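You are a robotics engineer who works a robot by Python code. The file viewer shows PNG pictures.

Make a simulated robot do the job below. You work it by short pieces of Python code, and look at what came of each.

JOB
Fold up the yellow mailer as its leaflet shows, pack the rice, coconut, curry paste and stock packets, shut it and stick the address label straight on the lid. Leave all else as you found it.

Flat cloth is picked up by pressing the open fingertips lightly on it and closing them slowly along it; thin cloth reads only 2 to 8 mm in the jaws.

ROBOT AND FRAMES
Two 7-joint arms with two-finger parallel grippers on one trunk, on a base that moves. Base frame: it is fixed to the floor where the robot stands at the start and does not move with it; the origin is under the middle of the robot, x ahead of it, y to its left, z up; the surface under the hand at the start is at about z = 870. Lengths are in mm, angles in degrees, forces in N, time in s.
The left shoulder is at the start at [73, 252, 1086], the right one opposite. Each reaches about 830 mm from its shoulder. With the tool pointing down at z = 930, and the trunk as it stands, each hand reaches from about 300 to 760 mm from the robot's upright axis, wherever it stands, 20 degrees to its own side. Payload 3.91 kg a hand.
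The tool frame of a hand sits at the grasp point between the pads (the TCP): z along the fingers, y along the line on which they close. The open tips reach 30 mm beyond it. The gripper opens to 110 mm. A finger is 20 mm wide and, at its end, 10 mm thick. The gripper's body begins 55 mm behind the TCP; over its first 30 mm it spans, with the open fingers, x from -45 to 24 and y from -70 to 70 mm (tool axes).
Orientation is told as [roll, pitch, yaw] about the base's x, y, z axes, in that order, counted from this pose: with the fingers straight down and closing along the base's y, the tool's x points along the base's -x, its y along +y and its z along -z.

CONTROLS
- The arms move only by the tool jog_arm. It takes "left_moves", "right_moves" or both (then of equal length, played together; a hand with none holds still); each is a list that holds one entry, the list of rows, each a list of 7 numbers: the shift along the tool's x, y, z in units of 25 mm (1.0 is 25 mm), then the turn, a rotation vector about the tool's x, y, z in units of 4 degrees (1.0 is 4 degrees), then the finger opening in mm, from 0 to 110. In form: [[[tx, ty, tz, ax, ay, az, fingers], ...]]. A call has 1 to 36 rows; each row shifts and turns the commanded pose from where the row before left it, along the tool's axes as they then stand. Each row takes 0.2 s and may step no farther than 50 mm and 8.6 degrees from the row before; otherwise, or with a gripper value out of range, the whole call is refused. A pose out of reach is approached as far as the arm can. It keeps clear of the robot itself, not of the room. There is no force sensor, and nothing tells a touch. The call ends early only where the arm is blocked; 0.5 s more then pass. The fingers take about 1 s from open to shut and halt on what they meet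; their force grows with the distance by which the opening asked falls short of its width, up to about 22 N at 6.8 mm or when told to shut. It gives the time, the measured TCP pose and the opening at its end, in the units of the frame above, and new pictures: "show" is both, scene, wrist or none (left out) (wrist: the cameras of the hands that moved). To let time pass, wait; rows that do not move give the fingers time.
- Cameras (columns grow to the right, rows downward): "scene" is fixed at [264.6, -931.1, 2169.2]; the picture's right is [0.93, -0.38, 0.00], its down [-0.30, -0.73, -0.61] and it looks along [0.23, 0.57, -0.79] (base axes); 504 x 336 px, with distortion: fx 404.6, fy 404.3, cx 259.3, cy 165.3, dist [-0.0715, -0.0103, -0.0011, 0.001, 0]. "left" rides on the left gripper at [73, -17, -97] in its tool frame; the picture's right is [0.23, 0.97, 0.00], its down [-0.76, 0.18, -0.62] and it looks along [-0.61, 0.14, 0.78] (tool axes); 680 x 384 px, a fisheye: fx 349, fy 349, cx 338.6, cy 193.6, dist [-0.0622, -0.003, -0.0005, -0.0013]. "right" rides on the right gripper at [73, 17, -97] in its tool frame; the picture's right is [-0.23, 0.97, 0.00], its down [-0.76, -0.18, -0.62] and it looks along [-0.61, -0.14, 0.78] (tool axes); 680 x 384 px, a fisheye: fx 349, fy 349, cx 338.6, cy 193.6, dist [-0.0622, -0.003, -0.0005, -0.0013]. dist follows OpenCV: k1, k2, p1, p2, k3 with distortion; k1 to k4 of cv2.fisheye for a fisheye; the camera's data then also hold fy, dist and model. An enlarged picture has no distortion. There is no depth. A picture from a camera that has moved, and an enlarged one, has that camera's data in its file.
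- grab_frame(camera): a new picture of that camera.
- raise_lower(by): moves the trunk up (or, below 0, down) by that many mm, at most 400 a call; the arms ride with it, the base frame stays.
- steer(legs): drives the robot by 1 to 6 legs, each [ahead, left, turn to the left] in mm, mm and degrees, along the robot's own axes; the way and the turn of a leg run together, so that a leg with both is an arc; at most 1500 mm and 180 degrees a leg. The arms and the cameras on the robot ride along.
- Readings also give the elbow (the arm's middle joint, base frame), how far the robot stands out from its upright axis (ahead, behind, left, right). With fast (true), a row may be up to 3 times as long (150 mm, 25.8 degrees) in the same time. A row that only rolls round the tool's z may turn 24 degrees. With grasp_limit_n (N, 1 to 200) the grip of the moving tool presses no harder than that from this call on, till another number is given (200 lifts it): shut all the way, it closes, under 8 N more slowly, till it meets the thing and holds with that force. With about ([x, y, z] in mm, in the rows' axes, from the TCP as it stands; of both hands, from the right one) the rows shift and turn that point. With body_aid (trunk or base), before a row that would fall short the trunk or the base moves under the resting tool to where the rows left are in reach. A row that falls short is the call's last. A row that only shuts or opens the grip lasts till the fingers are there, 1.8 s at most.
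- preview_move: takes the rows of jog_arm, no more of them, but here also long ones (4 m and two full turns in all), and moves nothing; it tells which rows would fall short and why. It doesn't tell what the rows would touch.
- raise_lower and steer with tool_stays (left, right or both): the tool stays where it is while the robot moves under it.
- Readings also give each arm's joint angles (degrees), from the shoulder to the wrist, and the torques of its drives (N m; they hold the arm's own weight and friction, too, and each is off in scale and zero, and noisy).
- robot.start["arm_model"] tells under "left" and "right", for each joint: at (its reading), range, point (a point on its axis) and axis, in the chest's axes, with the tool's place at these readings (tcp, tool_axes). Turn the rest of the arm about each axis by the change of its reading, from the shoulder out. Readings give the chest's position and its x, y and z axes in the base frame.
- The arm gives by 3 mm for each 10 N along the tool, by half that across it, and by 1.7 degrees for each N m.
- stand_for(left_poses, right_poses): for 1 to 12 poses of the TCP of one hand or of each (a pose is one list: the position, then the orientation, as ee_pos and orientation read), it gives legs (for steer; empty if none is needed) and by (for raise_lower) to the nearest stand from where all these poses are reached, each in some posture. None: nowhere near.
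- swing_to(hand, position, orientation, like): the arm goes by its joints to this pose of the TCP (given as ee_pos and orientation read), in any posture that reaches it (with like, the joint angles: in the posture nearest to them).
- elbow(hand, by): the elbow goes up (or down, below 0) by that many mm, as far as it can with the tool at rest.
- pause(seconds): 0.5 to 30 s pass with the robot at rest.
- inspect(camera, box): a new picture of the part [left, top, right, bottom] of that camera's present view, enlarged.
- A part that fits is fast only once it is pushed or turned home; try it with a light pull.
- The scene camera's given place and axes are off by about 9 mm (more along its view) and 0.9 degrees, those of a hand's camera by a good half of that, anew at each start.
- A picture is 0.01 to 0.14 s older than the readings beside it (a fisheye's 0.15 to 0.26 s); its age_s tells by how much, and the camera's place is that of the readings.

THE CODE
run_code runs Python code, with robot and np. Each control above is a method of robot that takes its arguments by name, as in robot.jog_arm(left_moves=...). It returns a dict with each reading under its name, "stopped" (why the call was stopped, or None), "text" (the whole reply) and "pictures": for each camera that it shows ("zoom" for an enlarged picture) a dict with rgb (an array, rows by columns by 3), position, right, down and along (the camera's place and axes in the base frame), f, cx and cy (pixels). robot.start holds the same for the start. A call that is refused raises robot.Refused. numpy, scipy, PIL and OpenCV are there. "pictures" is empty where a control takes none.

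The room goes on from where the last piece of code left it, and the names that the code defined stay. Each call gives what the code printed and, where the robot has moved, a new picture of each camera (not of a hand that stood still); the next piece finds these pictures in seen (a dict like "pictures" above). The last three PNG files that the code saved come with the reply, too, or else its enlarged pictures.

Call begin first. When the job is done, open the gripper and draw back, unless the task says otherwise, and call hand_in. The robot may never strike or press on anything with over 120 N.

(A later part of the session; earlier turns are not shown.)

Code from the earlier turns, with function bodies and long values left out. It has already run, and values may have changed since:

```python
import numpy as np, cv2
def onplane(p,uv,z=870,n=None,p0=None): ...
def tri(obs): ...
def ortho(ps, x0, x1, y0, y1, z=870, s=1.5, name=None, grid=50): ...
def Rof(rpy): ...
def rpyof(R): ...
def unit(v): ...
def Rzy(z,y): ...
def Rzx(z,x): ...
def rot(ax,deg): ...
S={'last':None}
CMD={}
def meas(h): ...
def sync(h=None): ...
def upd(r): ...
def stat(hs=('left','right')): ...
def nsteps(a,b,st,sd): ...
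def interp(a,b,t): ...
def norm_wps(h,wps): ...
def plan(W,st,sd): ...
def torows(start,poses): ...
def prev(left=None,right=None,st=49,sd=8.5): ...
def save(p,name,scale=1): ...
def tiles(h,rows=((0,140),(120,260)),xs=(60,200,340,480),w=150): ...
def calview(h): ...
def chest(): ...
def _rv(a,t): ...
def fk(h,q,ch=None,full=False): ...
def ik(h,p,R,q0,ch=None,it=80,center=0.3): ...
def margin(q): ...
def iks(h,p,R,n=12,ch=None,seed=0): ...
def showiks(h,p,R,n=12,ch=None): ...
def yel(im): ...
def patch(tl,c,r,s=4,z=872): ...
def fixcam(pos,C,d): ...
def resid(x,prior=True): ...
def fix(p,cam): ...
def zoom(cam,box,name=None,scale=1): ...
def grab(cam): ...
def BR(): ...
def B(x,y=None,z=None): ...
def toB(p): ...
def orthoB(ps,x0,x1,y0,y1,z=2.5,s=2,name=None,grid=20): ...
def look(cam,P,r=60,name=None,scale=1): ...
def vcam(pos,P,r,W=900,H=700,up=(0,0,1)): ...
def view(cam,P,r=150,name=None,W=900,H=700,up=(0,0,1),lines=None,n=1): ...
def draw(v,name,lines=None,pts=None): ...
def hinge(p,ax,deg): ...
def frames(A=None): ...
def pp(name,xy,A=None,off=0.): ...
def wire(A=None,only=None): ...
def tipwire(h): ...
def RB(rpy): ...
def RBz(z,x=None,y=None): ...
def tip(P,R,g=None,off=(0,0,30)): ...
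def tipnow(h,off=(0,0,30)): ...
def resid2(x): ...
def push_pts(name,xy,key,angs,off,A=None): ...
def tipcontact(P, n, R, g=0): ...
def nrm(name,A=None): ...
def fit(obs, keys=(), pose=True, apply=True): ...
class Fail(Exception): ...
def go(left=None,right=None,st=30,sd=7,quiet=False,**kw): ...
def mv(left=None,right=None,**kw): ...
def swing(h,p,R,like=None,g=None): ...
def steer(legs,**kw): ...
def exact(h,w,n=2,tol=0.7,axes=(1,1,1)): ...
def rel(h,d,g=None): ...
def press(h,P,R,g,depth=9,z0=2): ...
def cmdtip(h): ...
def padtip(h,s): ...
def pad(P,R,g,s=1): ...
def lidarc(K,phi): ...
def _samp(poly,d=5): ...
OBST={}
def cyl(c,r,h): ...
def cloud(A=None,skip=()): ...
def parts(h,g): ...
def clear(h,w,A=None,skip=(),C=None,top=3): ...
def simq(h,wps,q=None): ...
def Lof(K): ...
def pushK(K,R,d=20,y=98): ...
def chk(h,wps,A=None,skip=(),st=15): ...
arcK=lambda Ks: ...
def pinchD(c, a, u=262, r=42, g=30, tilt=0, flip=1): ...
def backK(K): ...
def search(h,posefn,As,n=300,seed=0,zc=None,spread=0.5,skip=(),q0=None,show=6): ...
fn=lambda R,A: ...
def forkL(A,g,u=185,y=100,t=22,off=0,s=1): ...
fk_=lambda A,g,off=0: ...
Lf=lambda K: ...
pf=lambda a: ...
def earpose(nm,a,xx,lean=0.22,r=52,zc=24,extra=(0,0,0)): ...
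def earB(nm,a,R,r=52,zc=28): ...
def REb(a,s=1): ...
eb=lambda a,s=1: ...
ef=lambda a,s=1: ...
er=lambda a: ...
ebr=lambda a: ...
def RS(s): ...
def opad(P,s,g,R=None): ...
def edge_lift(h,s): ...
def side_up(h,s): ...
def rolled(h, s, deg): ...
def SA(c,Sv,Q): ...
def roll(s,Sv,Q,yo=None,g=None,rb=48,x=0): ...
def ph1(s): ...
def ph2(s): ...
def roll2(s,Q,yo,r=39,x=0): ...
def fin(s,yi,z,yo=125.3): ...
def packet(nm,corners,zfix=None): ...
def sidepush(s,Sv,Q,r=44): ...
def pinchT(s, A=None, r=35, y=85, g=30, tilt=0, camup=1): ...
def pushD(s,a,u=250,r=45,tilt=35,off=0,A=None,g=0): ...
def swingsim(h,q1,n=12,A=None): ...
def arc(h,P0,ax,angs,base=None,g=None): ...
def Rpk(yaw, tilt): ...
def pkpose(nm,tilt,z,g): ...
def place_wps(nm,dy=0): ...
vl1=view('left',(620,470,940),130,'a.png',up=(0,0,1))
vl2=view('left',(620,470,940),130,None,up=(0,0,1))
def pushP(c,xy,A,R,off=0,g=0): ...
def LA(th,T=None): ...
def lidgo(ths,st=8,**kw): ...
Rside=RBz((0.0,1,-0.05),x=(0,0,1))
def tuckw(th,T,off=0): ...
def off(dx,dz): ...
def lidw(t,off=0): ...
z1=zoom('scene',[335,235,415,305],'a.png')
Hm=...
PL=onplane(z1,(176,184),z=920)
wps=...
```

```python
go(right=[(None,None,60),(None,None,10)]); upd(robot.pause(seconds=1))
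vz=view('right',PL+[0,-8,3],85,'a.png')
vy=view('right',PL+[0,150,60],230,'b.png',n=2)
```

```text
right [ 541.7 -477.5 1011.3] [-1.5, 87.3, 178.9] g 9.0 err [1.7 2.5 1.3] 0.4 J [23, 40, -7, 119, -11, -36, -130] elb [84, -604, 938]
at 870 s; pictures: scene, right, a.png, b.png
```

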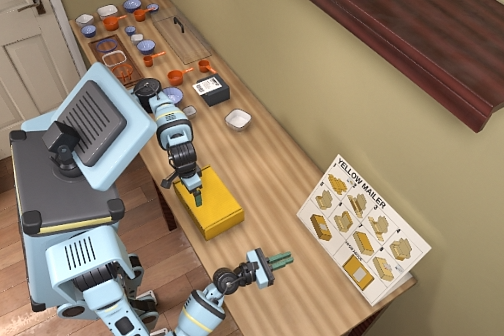

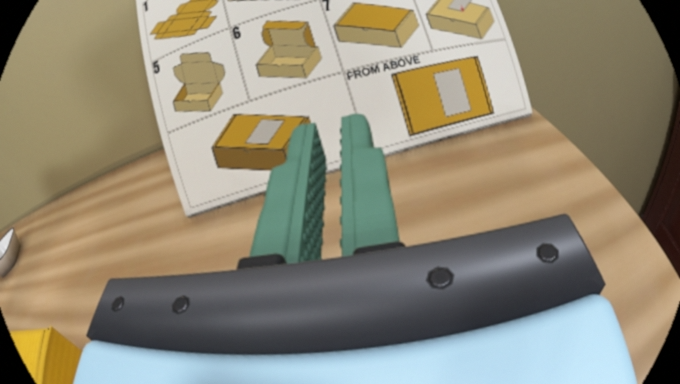

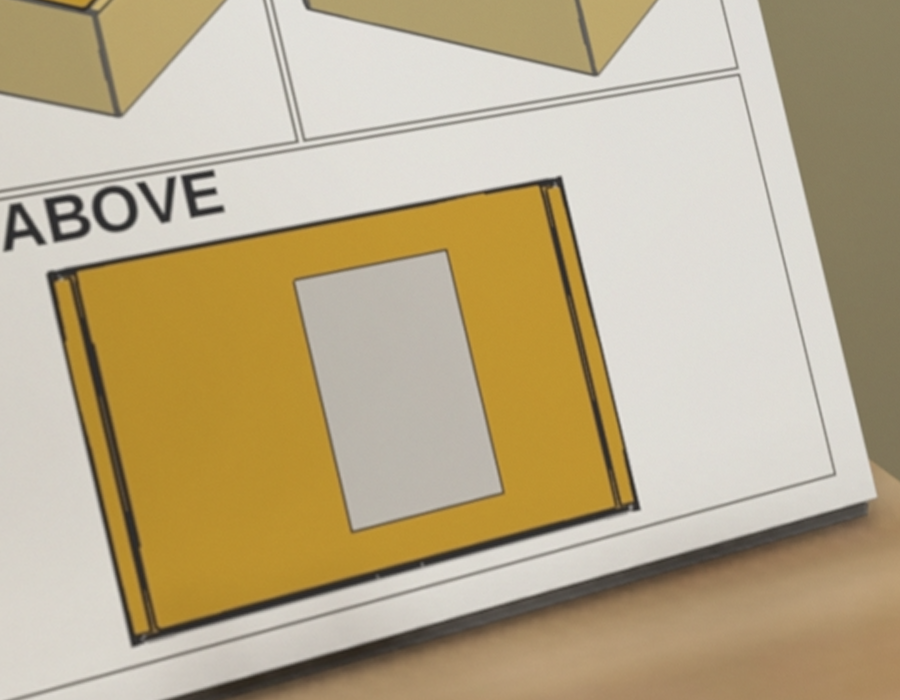

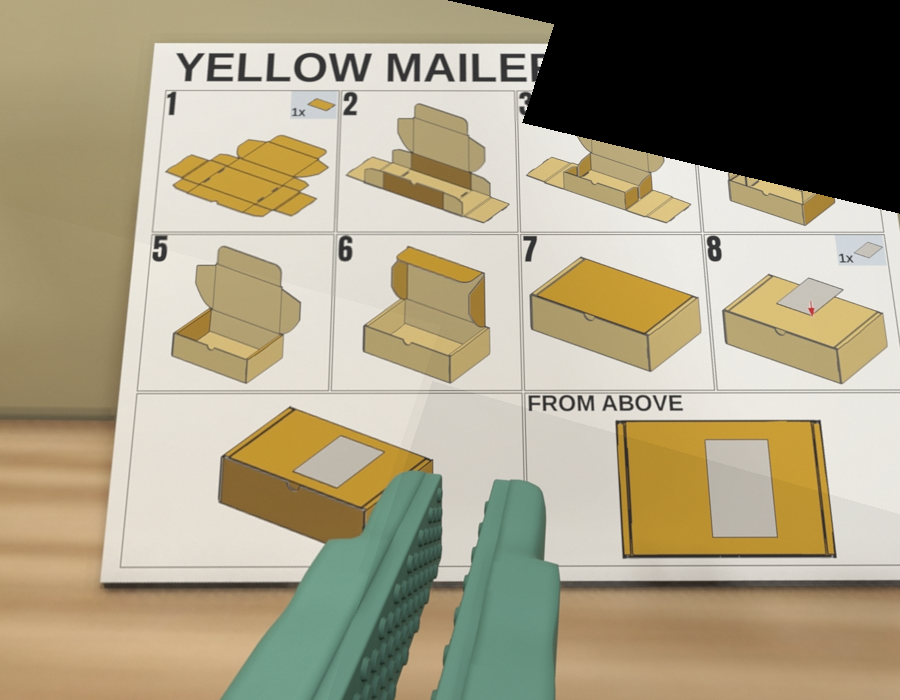

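```python
Hm=cv2.getPerspectiveTransform(np.float32([(50,273),(561,179),(637,508),(134,644)]),np.float32([(80.5,124.7),(80.5,-124.7),(-80.5,-124.7),(-80.5,124.7)]))
Lq=cv2.perspectiveTransform(np.float32([[(293,281),(447,249),(504,492),(353,532),(377,578),(422,566)]]),Hm)[0]; print(Lq,Lq[:4].mean(0))
wps=[(np.array([500,-450,1050.]),Rzx((0.7,0.6,-0.2),(0,0,1)),60),tip((-50,-270,200),Rside,60)]
mv(right=wps)
print(tri([(vl1,(341,288)),(vl2,(306,323))]),tri([(vl1,(596,292)),(vl2,(528,260))]),tri([(vl1,(296,539)),(vl2,(525,529))]))
print('disp',tri([(vl1,(286,251)),(vl2,(208,313))]),tri([(vl1,(232,457)),(vl2,(381,489))]),tri([(vl1,(252,657)),(vl2,(385,697))]),'bar',tri([(vl1,(262,476)),(vl2,(428,492))]))
```

```text
[[ 57.31  19.04]
 [ 58.12 -58.14]
 [-57.34 -58.7 ]
 [-57.8   17.82]
 [-80.37  11.59]
 [-80.44 -10.77]] [  0.07 -19.99]
right [ 413.  -422.2 1070.5] [-2.3, 87.3, -81.1] g 59.7 err [ 0.2 -0.3 -1.7] 0.4 J [100, 74, -96, 92, -3, 78, -106] elb [168, -697, 1167]
(array([638.61, 507.24, 946.19]), [0.582040828944089, 0.5820408289442328]) (array([651.12, 431.64, 946.62]), [0.7581186427607894, 0.7581186427608009]) (array([525.52, 487.92, 945.53]), [0.12504586449174834, 0.12504586449172994])
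disp (array([660.15, 531.15, 943.82]), [0.10767314346436424, 0.10767314346466653]) (array([554.78, 513.63, 944.2 ]), [0.41202614076845606, 0.4120261407683262]) (array([554.65, 513.59, 875.13]), [1.7405540744099535, 1.7405540744097663]) bar (array([548.47, 503.59, 944.68]), [0.5587071250505311, 0.558707125050394])
at 874 s; pictures: scene, right
```

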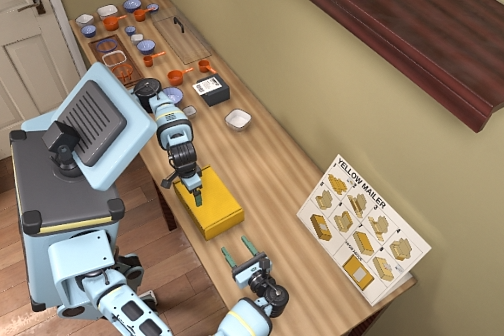

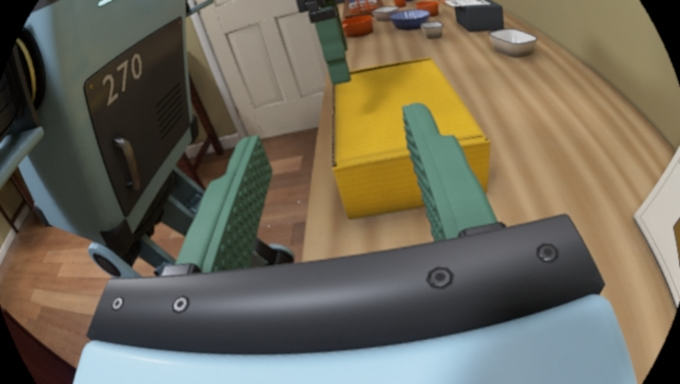

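```python
mv(left=[(np.array([360,-40,1090.]),Rpk(10,10),105),(np.array([430,40,1090.]),Rpk(10,10),105)],right=[(np.array([380,-422,1110.]),Rside,100)])
steer([[-35,350,5.3]]); upd(robot.pause(seconds=0.5)); sync(); stat()
u1=view('left',(500,450,900),190,'a.png',up=(1,0.17,0.3),n=2)
u2=view('right',(500,450,915),190,'b.png')
u3=view('scene',(500,450,915),190,'c.png')
```

```text
left [ 431.2   39.4 1088.4] [0.2, -10.1, 10.1] g 105.3 err [ 1.2 -0.6 -1.6] 0.3 J [120, 37, -87, 108, -90, 94, -103] elb [255, 306, 1235]
right [ 383.  -421.8 1109.6] [-1.0, 87.2, -79.7] g 99.6 err [ 3.   0.2 -0.4] 0.4 J [103, 80, -93, 101, -4, 75, -100] elb [134, -708, 1176]
base [-113.0, 190.4, 9.8] chest [-87.1, 193.3, 1197.4] tips [ 36.72 542.66 188.36] [-62.14 115.82 236.54]
left [ 332.5  421.6 1088.8] [0.2, -10.0, 15.7] g 105.3 err [0. 0. 0.] 0.0 J [120, 37, -87, 108, -90, 94, -103] elb [135, 667, 1236]
right [ 330.9  -44.1 1108. ] [-1.3, 87.3, -74.3] g 99.6 err [0. 0. 0.] 0.0 J [103, 80, -93, 101, -4, 75, -100] elb [113, -356, 1174]
at 880 s; pictures: scene, right, left, a.png, b.png, c.png
```

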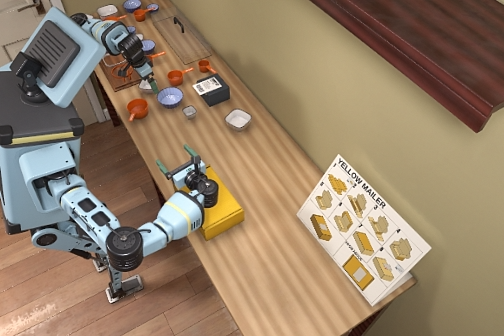

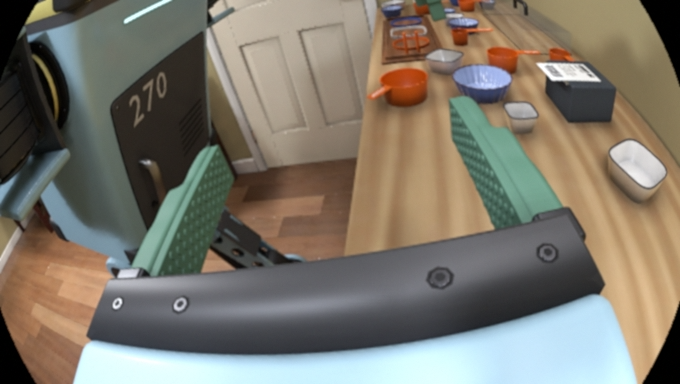

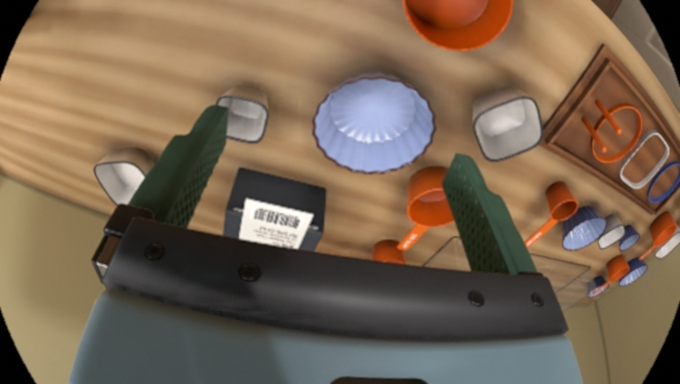

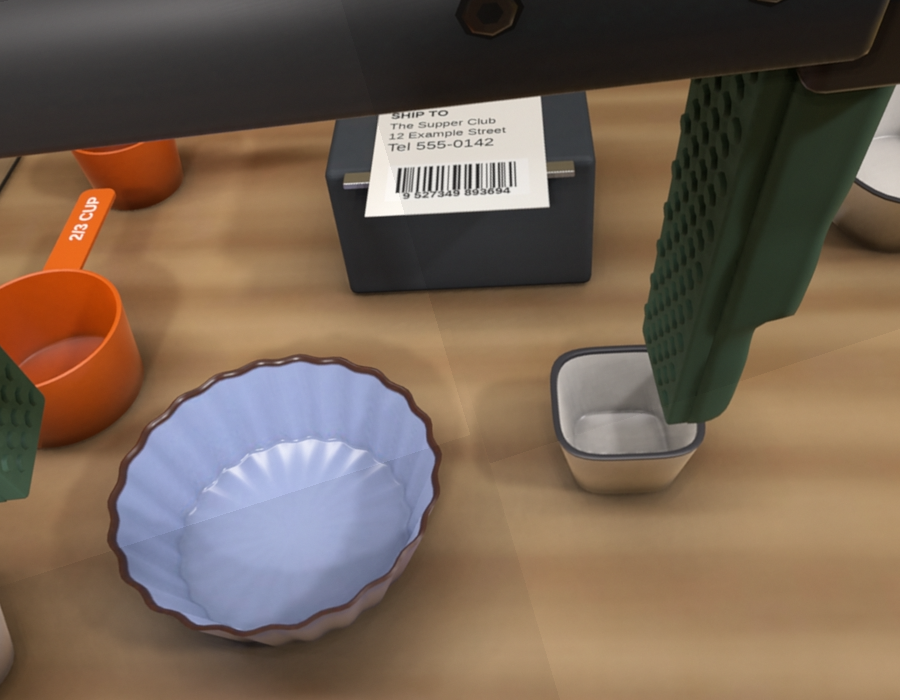

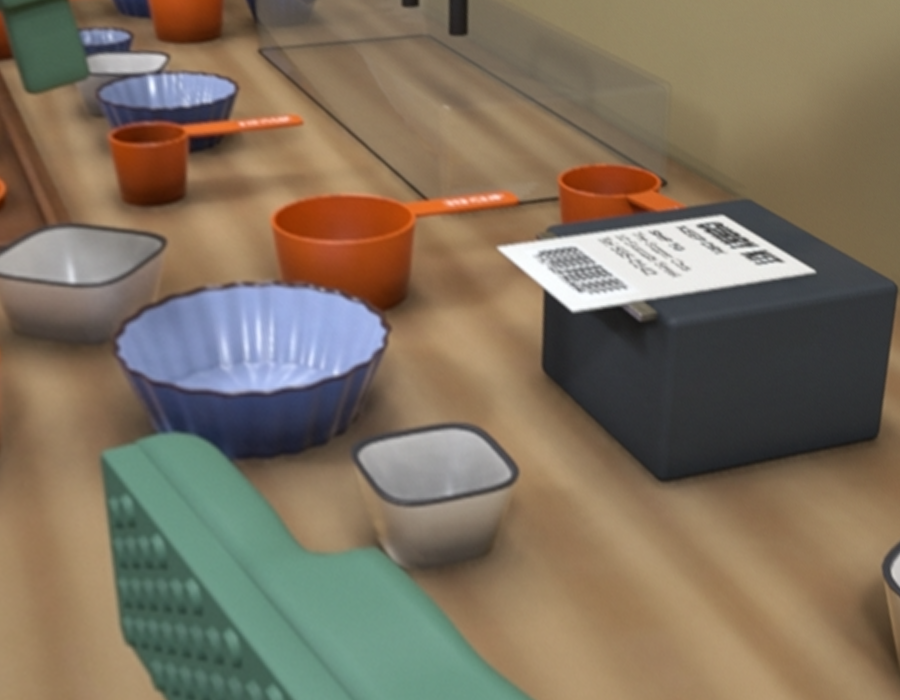

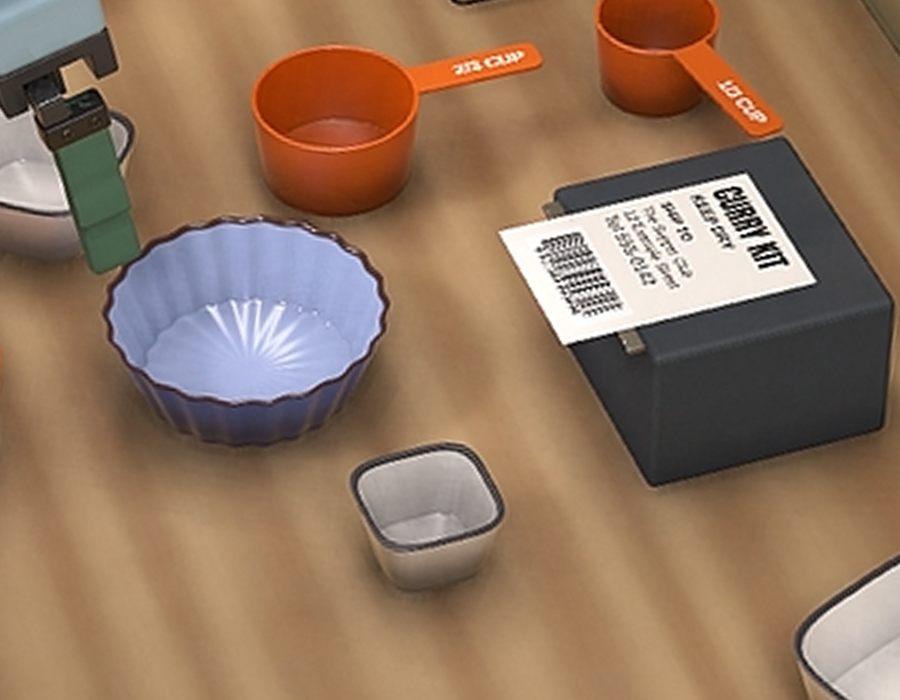

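```python
NL=tri([(u1,(364,217)),(u2,(498,246)),(u3,(498,231))]); NR=tri([(u1,(550,206)),(u2,(572,311)),(u3,(562,345))])
FL=tri([(vl1,(341,288)),(u2,(722,214)),(u3,(745,173))]); FR=tri([(vl1,(596,292)),(u2,(817,271)),(u3,(818,283))])
for a in (NL,NR,FL,FR): print(np.round(a[0],1),np.round(a[1],1))
bar=tri([(u1,(574,174)),(u3,(628,353)),(u2,(641,319))]); print('bar',bar)
bc=tri([(u1,(274,495)),(u2,(252,338)),(u3,(246,311))]); gc=tri([(u1,(628,402)),(u2,(435,464)),(u3,(427,496))]); print(bc,gc)
LO=(NL[0]+NR[0])/2; d=(FL[0]+FR[0])/2-LO; LYAW=np.degrees(np.arctan2(d[1],d[0])); print(LO,LYAW,np.linalg.norm(d),np.linalg.norm(NL[0]-NR[0]))
LR=rot((0,0,1),LYAW); toL=lambda P:(np.array(P)-LO)@LR
print('bar',toL(bar[0]))
rimb=[onplane(u1,uv,bc[0][2]) for uv in ((300,354),(380,371),(427,419),(441,470),(420,543),(350,607),(255,638),(160,610),(110,520),(150,425),(220,372))]
rimg=[onplane(u1,uv,gc[0][2]) for uv in ((552,380),(565,352),(600,346),(553,420),(563,450),(590,460),(650,459),(695,450),(705,428))]
print(np.round(toL(rimb))); print(np.round(toL(rimg)))
```

```text
[528.5 487.8 945.5] [0.4 0.9 1.1]
[541.  411.9 945.6] [1.  0.6 1.1]
[640.2 507.5 944.9] [0.4 1.  0.7]
[653.8 431.7 944.7] [0.5 0.9 0.4]
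bar (array([567.42, 404.93, 942.83]), [0.8019427325146824, 0.9339734934192337, 0.6684228849178736])
(array([419.53, 501.1 , 904.26]), [2.5348513732567666, 1.6258605562583424, 0.9220582350175284]) (array([477.63, 374.94, 903.55]), [0.18327939931685094, 0.8470485360410841, 0.8599036106694264])
[534.76 449.86 945.57] 9.977962356549996 113.99923965737761 76.86760629366805
bar [ 24.38 -49.91  -2.74]
[[ -37.   69.  -41.]
 [ -48.   34.  -41.]
 [ -75.   14.  -41.]
 [ -99.    8.  -41.]
 [-130.   14.  -41.]
 [-153.   37.  -41.]
 [-163.   67.  -41.]
 [-153.  102.  -41.]
 [-116.  130.  -41.]
 [ -72.  126.  -41.]
 [ -45.  102.  -41.]]
[[-56. -35. -42.]
 [-42. -42. -42.]
 [-39. -56. -42.]
 [-77. -35. -42.]
 [-91. -38. -42.]
 [-96. -47. -42.]
 [-97. -69. -42.]
 [-93. -86. -42.]
 [-83. -91. -42.]]
at 880 s; pictures: none, as the robot has not moved
```

```python
OBST['bb']=cyl(bc[0][:2],63,35); OBST['gc']=cyl(gc[0][:2],33,34)
OBST['disp']=np.array([LO+LR@[a,b,z] for a in np.arange(32,140,6) for b in np.arange(-58,59,6) for z in (-2,-25,-50)]+[LO+LR@[a,b,z] for a in (21,27) for b in np.arange(-50,51,4) for z in (-1.5,-5)])
def Rlab(p,yaw=None,side=1):
    Q=rot((0,0,1),LYAW if yaw is None else yaw); return Q@Rzx((np.cos(np.radians(p)),0,-np.sin(np.radians(p))),(0,side,0))
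def labw(a,b,z,g,p=21,side=1):
    R=Rlab(p,side=side); return (LO+LR@[a,b,z]-R@[0,0,30],R,g)
for sd_ in (1,-1):
    w=labw(16,-4,1.5,24,side=sd_); print(sd_,clear('left',w)); showiks('left',w[0],w[1],n=20)
    w=labw(-50,-4,90,24,side=sd_); showiks('left',w[0],w[1],n=12)
```

```text
1 [(10.4, 'tip-', 'disp'), (14.2, 'tip+', 'disp'), (11.1, 'body', 'bb'), (13.3, 'body', 'gc'), (37.4, 'fin-', 'disp')]
   [ 89  31 -87  92   0 -61  -3] m 52 elb [ 140.  634. 1077.] wr [ 349.  413. 1026.]
   [ 65  22 -52  92  -8 -59 -31] m 45 elb [100. 588. 974.] wr [ 349.  413. 1026.]
   [ 53  10 -31  92 -13 -56 -52] m 33 elb [ 78. 520. 924.] wr [ 349.  413. 1026.]
   [ 47  -5 -13  92 163  51 107] m 1 elb [ 66. 436. 906.] wr [ 349.  413. 1026.]
   [ 63  23 -44 113  -4 -78 -41] m 31 elb [ 91. 595. 970.] wr [ 284.  402. 1114.]
   [ 85  36 -72 113   6 -77 -16] m 31 elb [ 118.  658. 1073.] wr [ 284.  402. 1114.]
   [ 53  11 -29 113 -10 -76 -58] m 31 elb [ 75. 525. 924.] wr [ 284.  402. 1114.]
   [ 45 -10 -13 113 163  70  98] m 1 elb [ 59. 412. 904.] wr [ 284.  402. 1114.]
-1 [(10.4, 'tip+', 'disp'), (14.2, 'tip-', 'disp'), (11.1, 'body', 'bb'), (13.3, 'body', 'gc'), (37.4, 'fin+', 'disp')]
   [ 50   2 -22  92 -15 -54 117] m 25 elb [ 70. 479. 911.] wr [ 349.  413. 1026.]
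   [ 116   23 -127   92   10  -59 -151] m 20 elb [ 181.  606. 1199.] wr [ 349.  413. 1026.]
   [ 48  -4 -15  92 164  52 -71] m 0 elb [ 66. 446. 906.] wr [ 349.  413. 1026.]
   [ 50   5 -24 113 -12 -74 115] m 28 elb [ 69. 492. 912.] wr [ 284.  402. 1114.]
   [ 130   29 -128  113   18  -68 -153] m 19 elb [ 153.  631. 1274.] wr [ 284.  402. 1114.]
   [ 46  -9 -13 113 163  71 -81] m 1 elb [ 59. 416. 903.] wr [ 284.  402. 1114.]
   [ 122   33 -116  113 -164   71   17] m 0 elb [ 147.  653. 1230.] wr [ 284.  402. 1114.]
at 880 s; pictures: none, as the robot has not moved
```

```python
w=labw(-60,-4,140,24); q1,e=ik('left',w[0],w[1],[95,38,-85,113,6,-77,-10]); print(np.round(q1),e)
q0=np.array(S['last']['left_joint angles'])
for t in np.linspace(0,1,9):
    P,T=fk('left',q0+(q1-q0)*t); print(np.round(P+T@[0,0,30]),sorted(clear('left',(P,T,24)))[:1])
go(left=[(None,None,24)],quiet=True)
swing('left',w[0],w[1],q1)
Rw=rot((0,0,1),LYAW)@Rzx((0,1,0.15),(0,0,1))
wr=(LO+LR@[-5,-235,45]-Rw@[0,0,30],Rw,110); wps=[(np.array([450,50,1080.]),Rw,110),wr]
chk('right',wps); print(prev(right=wps)[:300])
```

```text
[ 99.  38. -80. 116.  15. -81. -11.] 1.7061517339854393e-13
[ 339.  422. 1058.] [(137.5, 'tip+', 'c1')]
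[ 323.  322. 1059.] [(169.1, 'tip+', 'c1')]
[ 314.  242. 1101.] [(208.2, 'body', 'c1')]
[ 326.  199. 1165.] [(241.1, 'motor', 'c1')]
[ 366.  198. 1222.] [(240.8, 'motor', 'c1')]
[ 422.  235. 1247.] [(208.9, 'motor', 'c1')]
[ 473.  297. 1226.] [(196.1, 'motor', 'c1')]
[ 496.  368. 1165.] [(199.0, 'body', 'gc')]
[ 476.  436. 1086.] [(149.4, 'body', 'bb')]
left [ 448.2  430.4 1095.8] [68.9, 0.1, -80.0] g 24.2 err [-0.6 -0.3 -0.5] 0.1 J [96, 37, -77, 116, 14, -81, -13] elb [128, 669, 1122]
chk right 25 [(14.9, 'motor', 'K', 16), (14.9, 'motor', 'L', 16), (32.6, 'motor', 'table', 24), (34.7, 'wrist', 'K', 16), (34.8, 'wrist', 'L', 16), (37.8, 'body', 'Sl', 19)]
right hand would fall short: row 8, 9 (row 8: the arm is stretched; short by 8.0 mm and 0.0 degrees; the last pose is in reach with the trunk moved by -200.0 mm; with body_aid the robot looks for a place from which the rows are in reach)
at 886 s; pictures: scene, left
```

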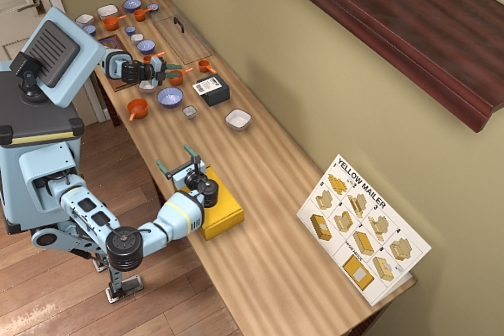

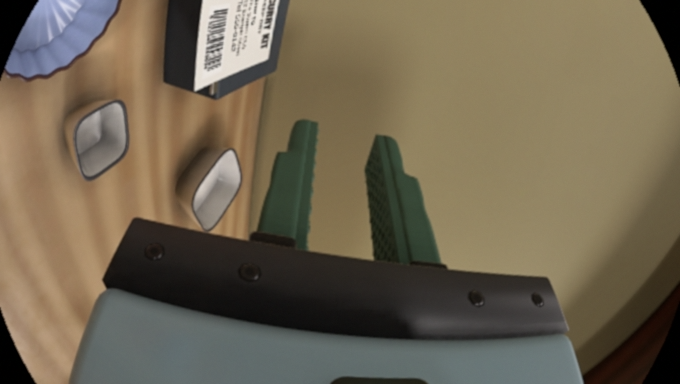

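```python
Rw=Rzx((0.2,1,-0.08),(0,0,1))
wr=(np.array([490,170,1040.]),Rw,110); wps=[(np.array([420,50,1080.]),Rw,110),wr]
chk('right',wps); mv(right=wps)
wps=[labw(-40,-4,60,26),labw(-25,-4,16,26)]; chk('left',wps)
mv(left=wps,st=20); exact('left',wps[-1])
labl=[np.array([NL[0],NR[0],FR[0],FL[0],NL[0]])]
u1=view('left',LO+LR@[10,0,0],70,'a.png',lines=labl+tipwire('left'))
u2=view('right',LO+LR@[-20,0,-10],130,'b.png',lines=labl+tipwire('left'))
```

```text
chk right 19 [(41.4, 'motor', 'L', 18), (42.9, 'motor', 'Dl', 18), (49.5, 'motor', 'T', 12), (54.4, 'wrist', 'Dl', 16), (54.4, 'wrist', 'L', 16), (57.3, 'motor', 'Pl', 18)]
right [ 491.   168.7 1041.2] [-0.2, 85.6, -101.5] g 107.8 err [ 1.  -1.3  1.2] 0.1 J [96, 48, -90, 88, 3, 28, -108] elb [247, -234, 1125]
chk left 10 [(24.7, 'body', 'bb', 9), (43.6, 'fin-', 'bb', 9), (44.2, 'body', 'gc', 9), (45.3, 'fin-', 'gc', 9), (45.3, 'tip-', 'gc', 9), (46.2, 'tip-', 'bb', 9)]
left [484.9 436.7 972.1] [69.0, 0.0, -79.9] g 25.4 err [ 1.7 -0.  -0.2] 0.1 J [86, 34, -84, 102, -1, -68, -5] elb [125, 648, 1067]
left tip [208.78 529.32  90.85] err [-0.64 -0.33 -0.02]
at 893 s; pictures: scene, right, left, a.png, b.png
```

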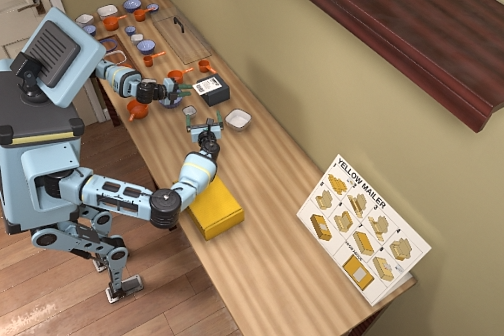

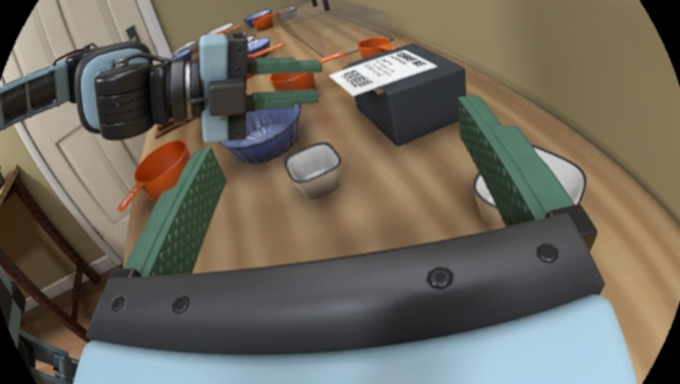

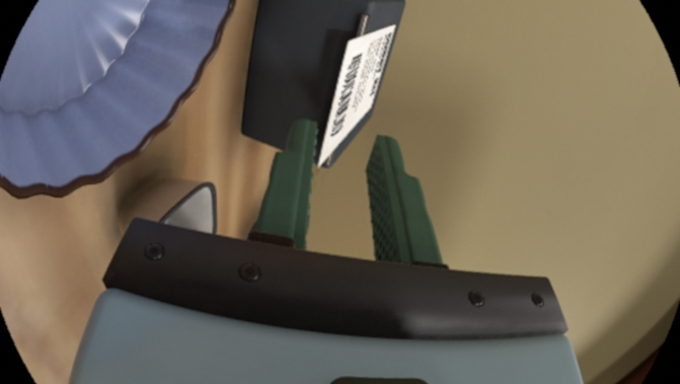

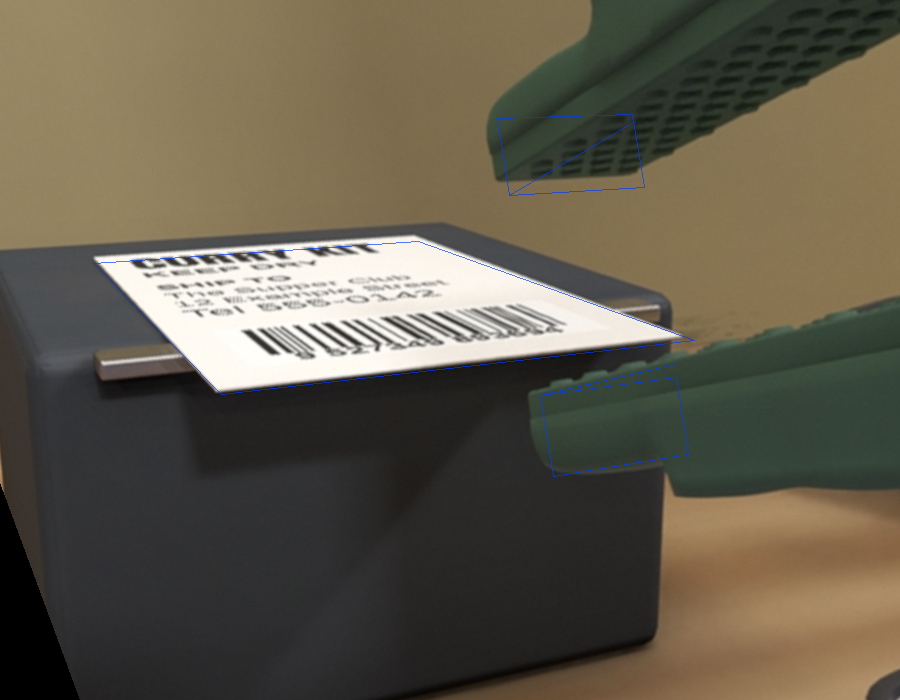

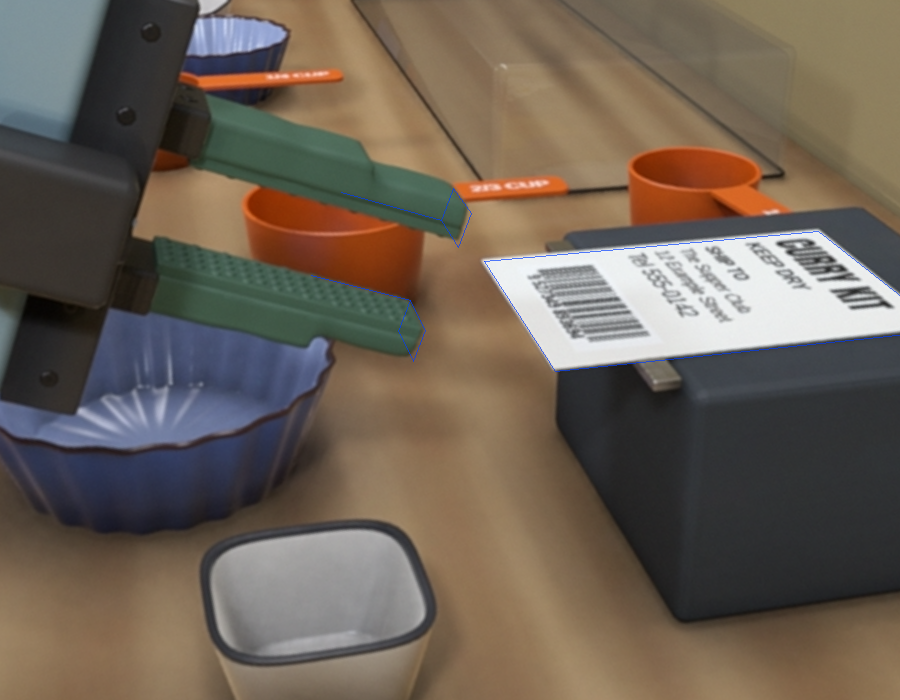

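```python
wps=[labw(-14,-3,3,26),labw(4,-3,1,26)]; mv(left=wps,st=8); exact('left',wps[-1])
w=labw(16,-3,1,26); print(clear('left',w)); mv(left=[rel('left',BR().T@LR@[11,0,0])],st=5); exact('left',w)
print(toL(B(tipnow('left'))))
u1=view('left',LO+LR@[15,0,0],60,'a.png',lines=labl+tipwire('left'))
u2=view('right',LO+LR@[-20,0,-10],130,'b.png',lines=labl+tipwire('left'))
```

```text
left [512.4 443.4 957.7] [69.0, 0.1, -79.9] g 25.4 err [0.8 0.7 0.4] 0.2 J [86, 32, -83, 94, -1, -63, -5] elb [128, 637, 1059]
left tip [237.09 529.88  75.35] err [-1.33 -0.44 -0.52]
[(11.4, 'tip-', 'disp'), (14.6, 'tip+', 'disp'), (10.6, 'body', 'bb'), (13.5, 'body', 'gc'), (37.7, 'fin-', 'disp')]
left [521.5 445.7 958.7] [69.1, 0.1, -79.7] g 25.4 err [0.3 1.9 0.9] 0.4 J [86, 31, -83, 92, -1, -62, -6] elb [134, 633, 1066]
left tip [250.57 529.38  76.3 ] err [ 0.15 -0.42  0.38]
[16.09 -3.41  1.43]
at 897 s; pictures: scene, left, a.png, b.png
```

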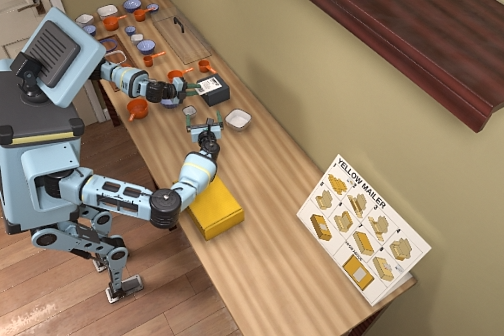

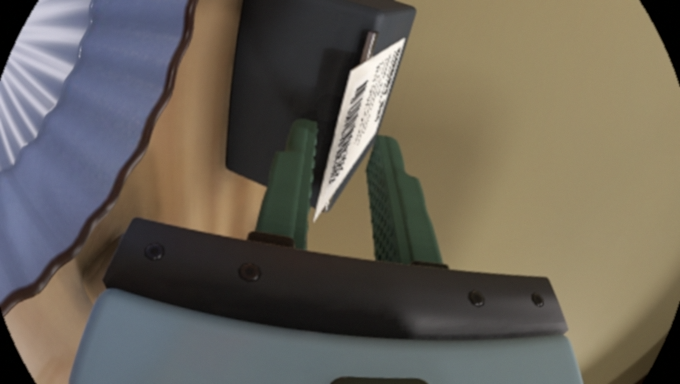

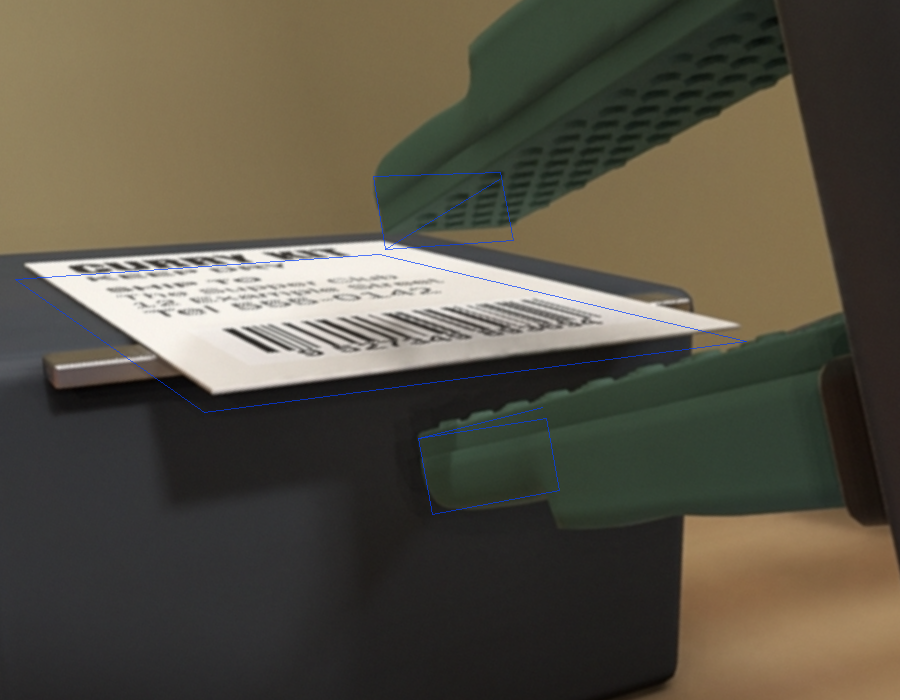

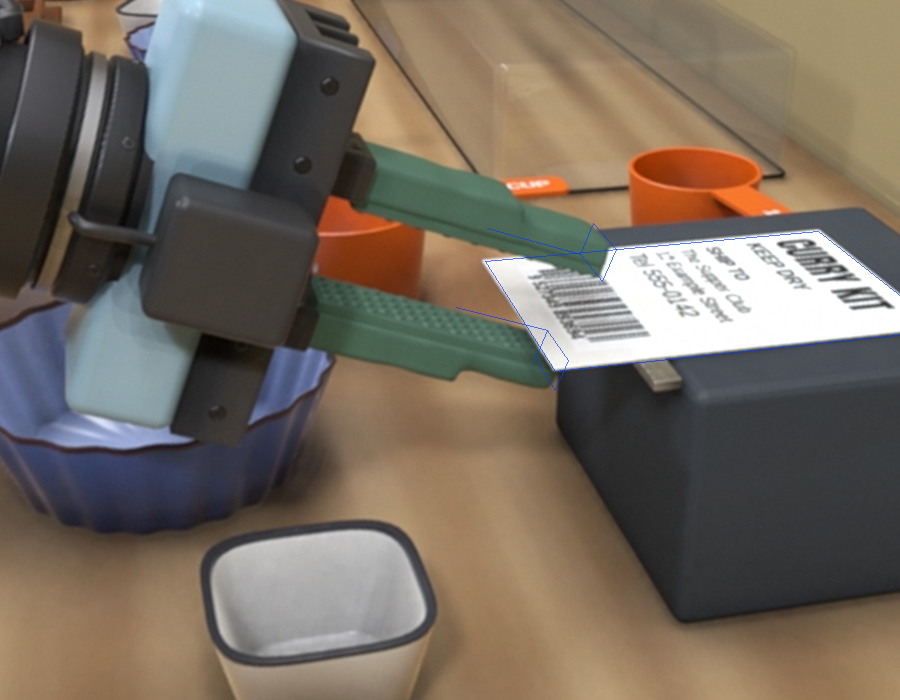

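```python
mv(left=[rel('left',[0.5,0,1.5])])
go(left=[(None,None,22),(None,None,18),(None,None,14),(None,None,10),(None,None,6)])
upd(robot.pause(seconds=0.5))
u1=view('left',LO+LR@[15,0,0],60,'c.png')
go(left=[(None,None,2),(None,None,0),(None,None,0),(None,None,0)],grasp_limit_n=200)
upd(robot.pause(seconds=0.5))
u1=view('left',LO+LR@[15,0,0],60,'a.png')
u2=view('right',LO+LR@[30,0,-10],110,'b.png',lines=labl)
```

```text
left [523.  444.7 959.6] [69.1, 0.1, -80.0] g 25.4 err [-1.1  0.3 -0. ] 0.1 J [86, 30, -83, 91, 0, -61, -6] elb [136, 636, 1064]
left [523.  444.6 959.8] [69.1, 0.1, -80.0] g 9.3 err [-1.1  0.2  0.2] 0.1 J [86, 30, -83, 91, 0, -61, -6] elb [136, 636, 1064]
left [524.6 444.  962.5] [70.0, 0.1, -79.9] g 3.2 err [ 0.5 -0.4  2.9] 1.0 J [86, 30, -83, 91, -2, -61, -6] elb [136, 633, 1063]
at 902 s; pictures: scene, left, c.png, a.png, b.png
```

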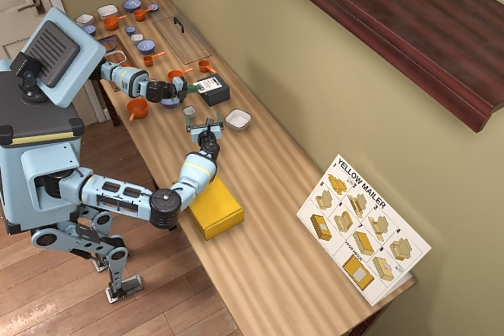

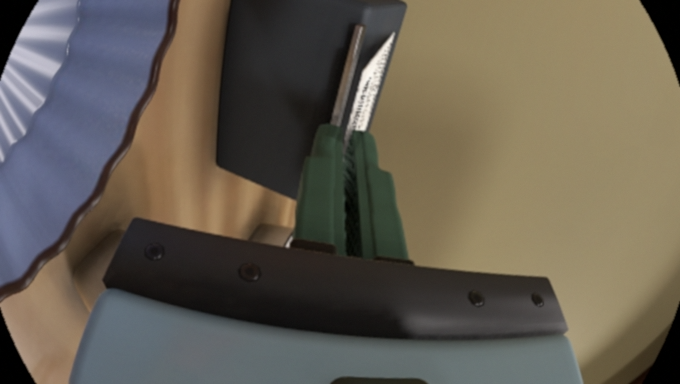

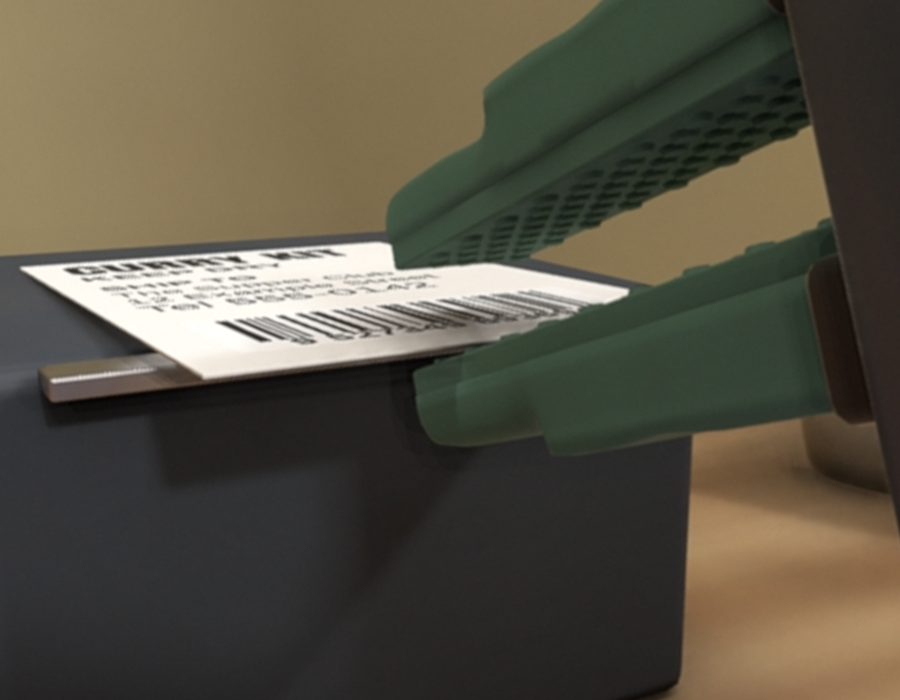

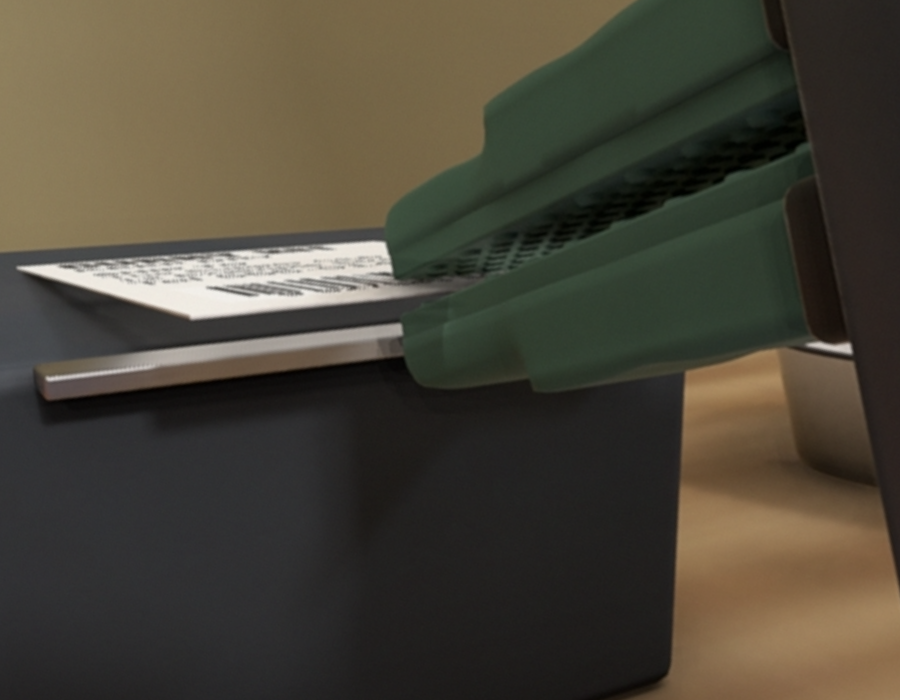

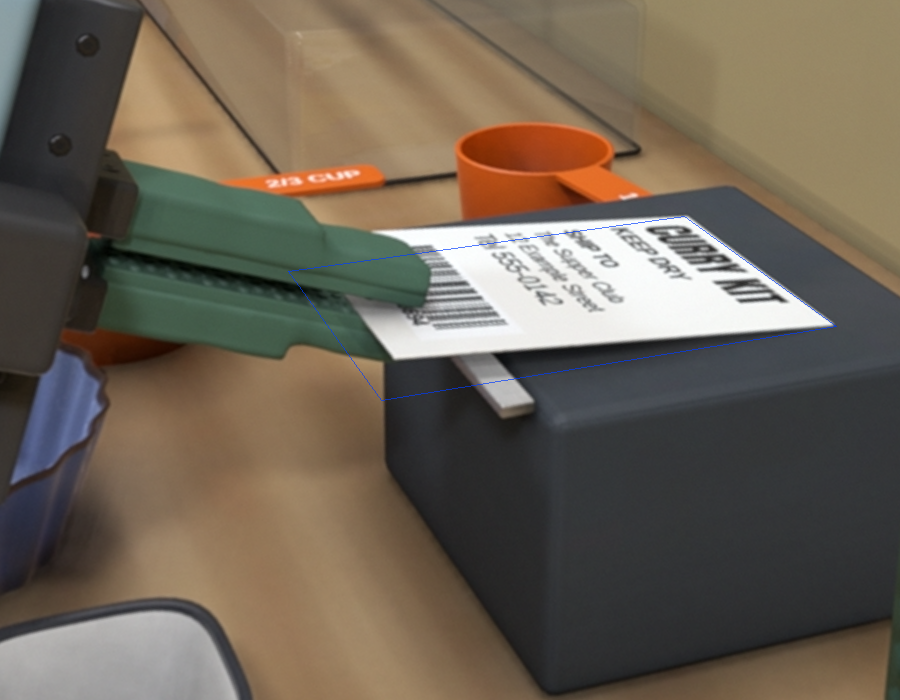

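```python
p0,R0_=CMD['left']
def offL(a,z): return (p0+LR@[a,0,z],R0_,0)
mv(left=[offL(0.7,6),offL(1.7,13),offL(3,20),offL(4.5,27),offL(6,34)],st=5)
upd(robot.pause(seconds=0.5))
u1=view('right',LO+LR@[40,0,10],110,'c.png',lines=labl)
mv(left=[offL(6,42),offL(6,60)],st=6)
upd(robot.pause(seconds=0.5))
u2=view('right',LO+LR@[40,0,20],110,'b.png',lines=labl)
u3=view('scene',LO+LR@[40,0,20],150,'a.png',lines=labl)
```

```text
left [529.  444.8 993.5] [69.1, 0.1, -79.9] g 0.0 err [-1.  -0.6 -0.1] 0.2 J [89, 31, -82, 93, 4, -63, -9] elb [140, 638, 1082]
left [ 528.3  444.5 1019.9] [69.0, 0.1, -79.9] g 0.0 err [-1.7 -0.9  0.3] 0.2 J [91, 31, -81, 95, 7, -64, -11] elb [142, 639, 1093]
at 907 s; pictures: scene, left, c.png, b.png, a.png
```

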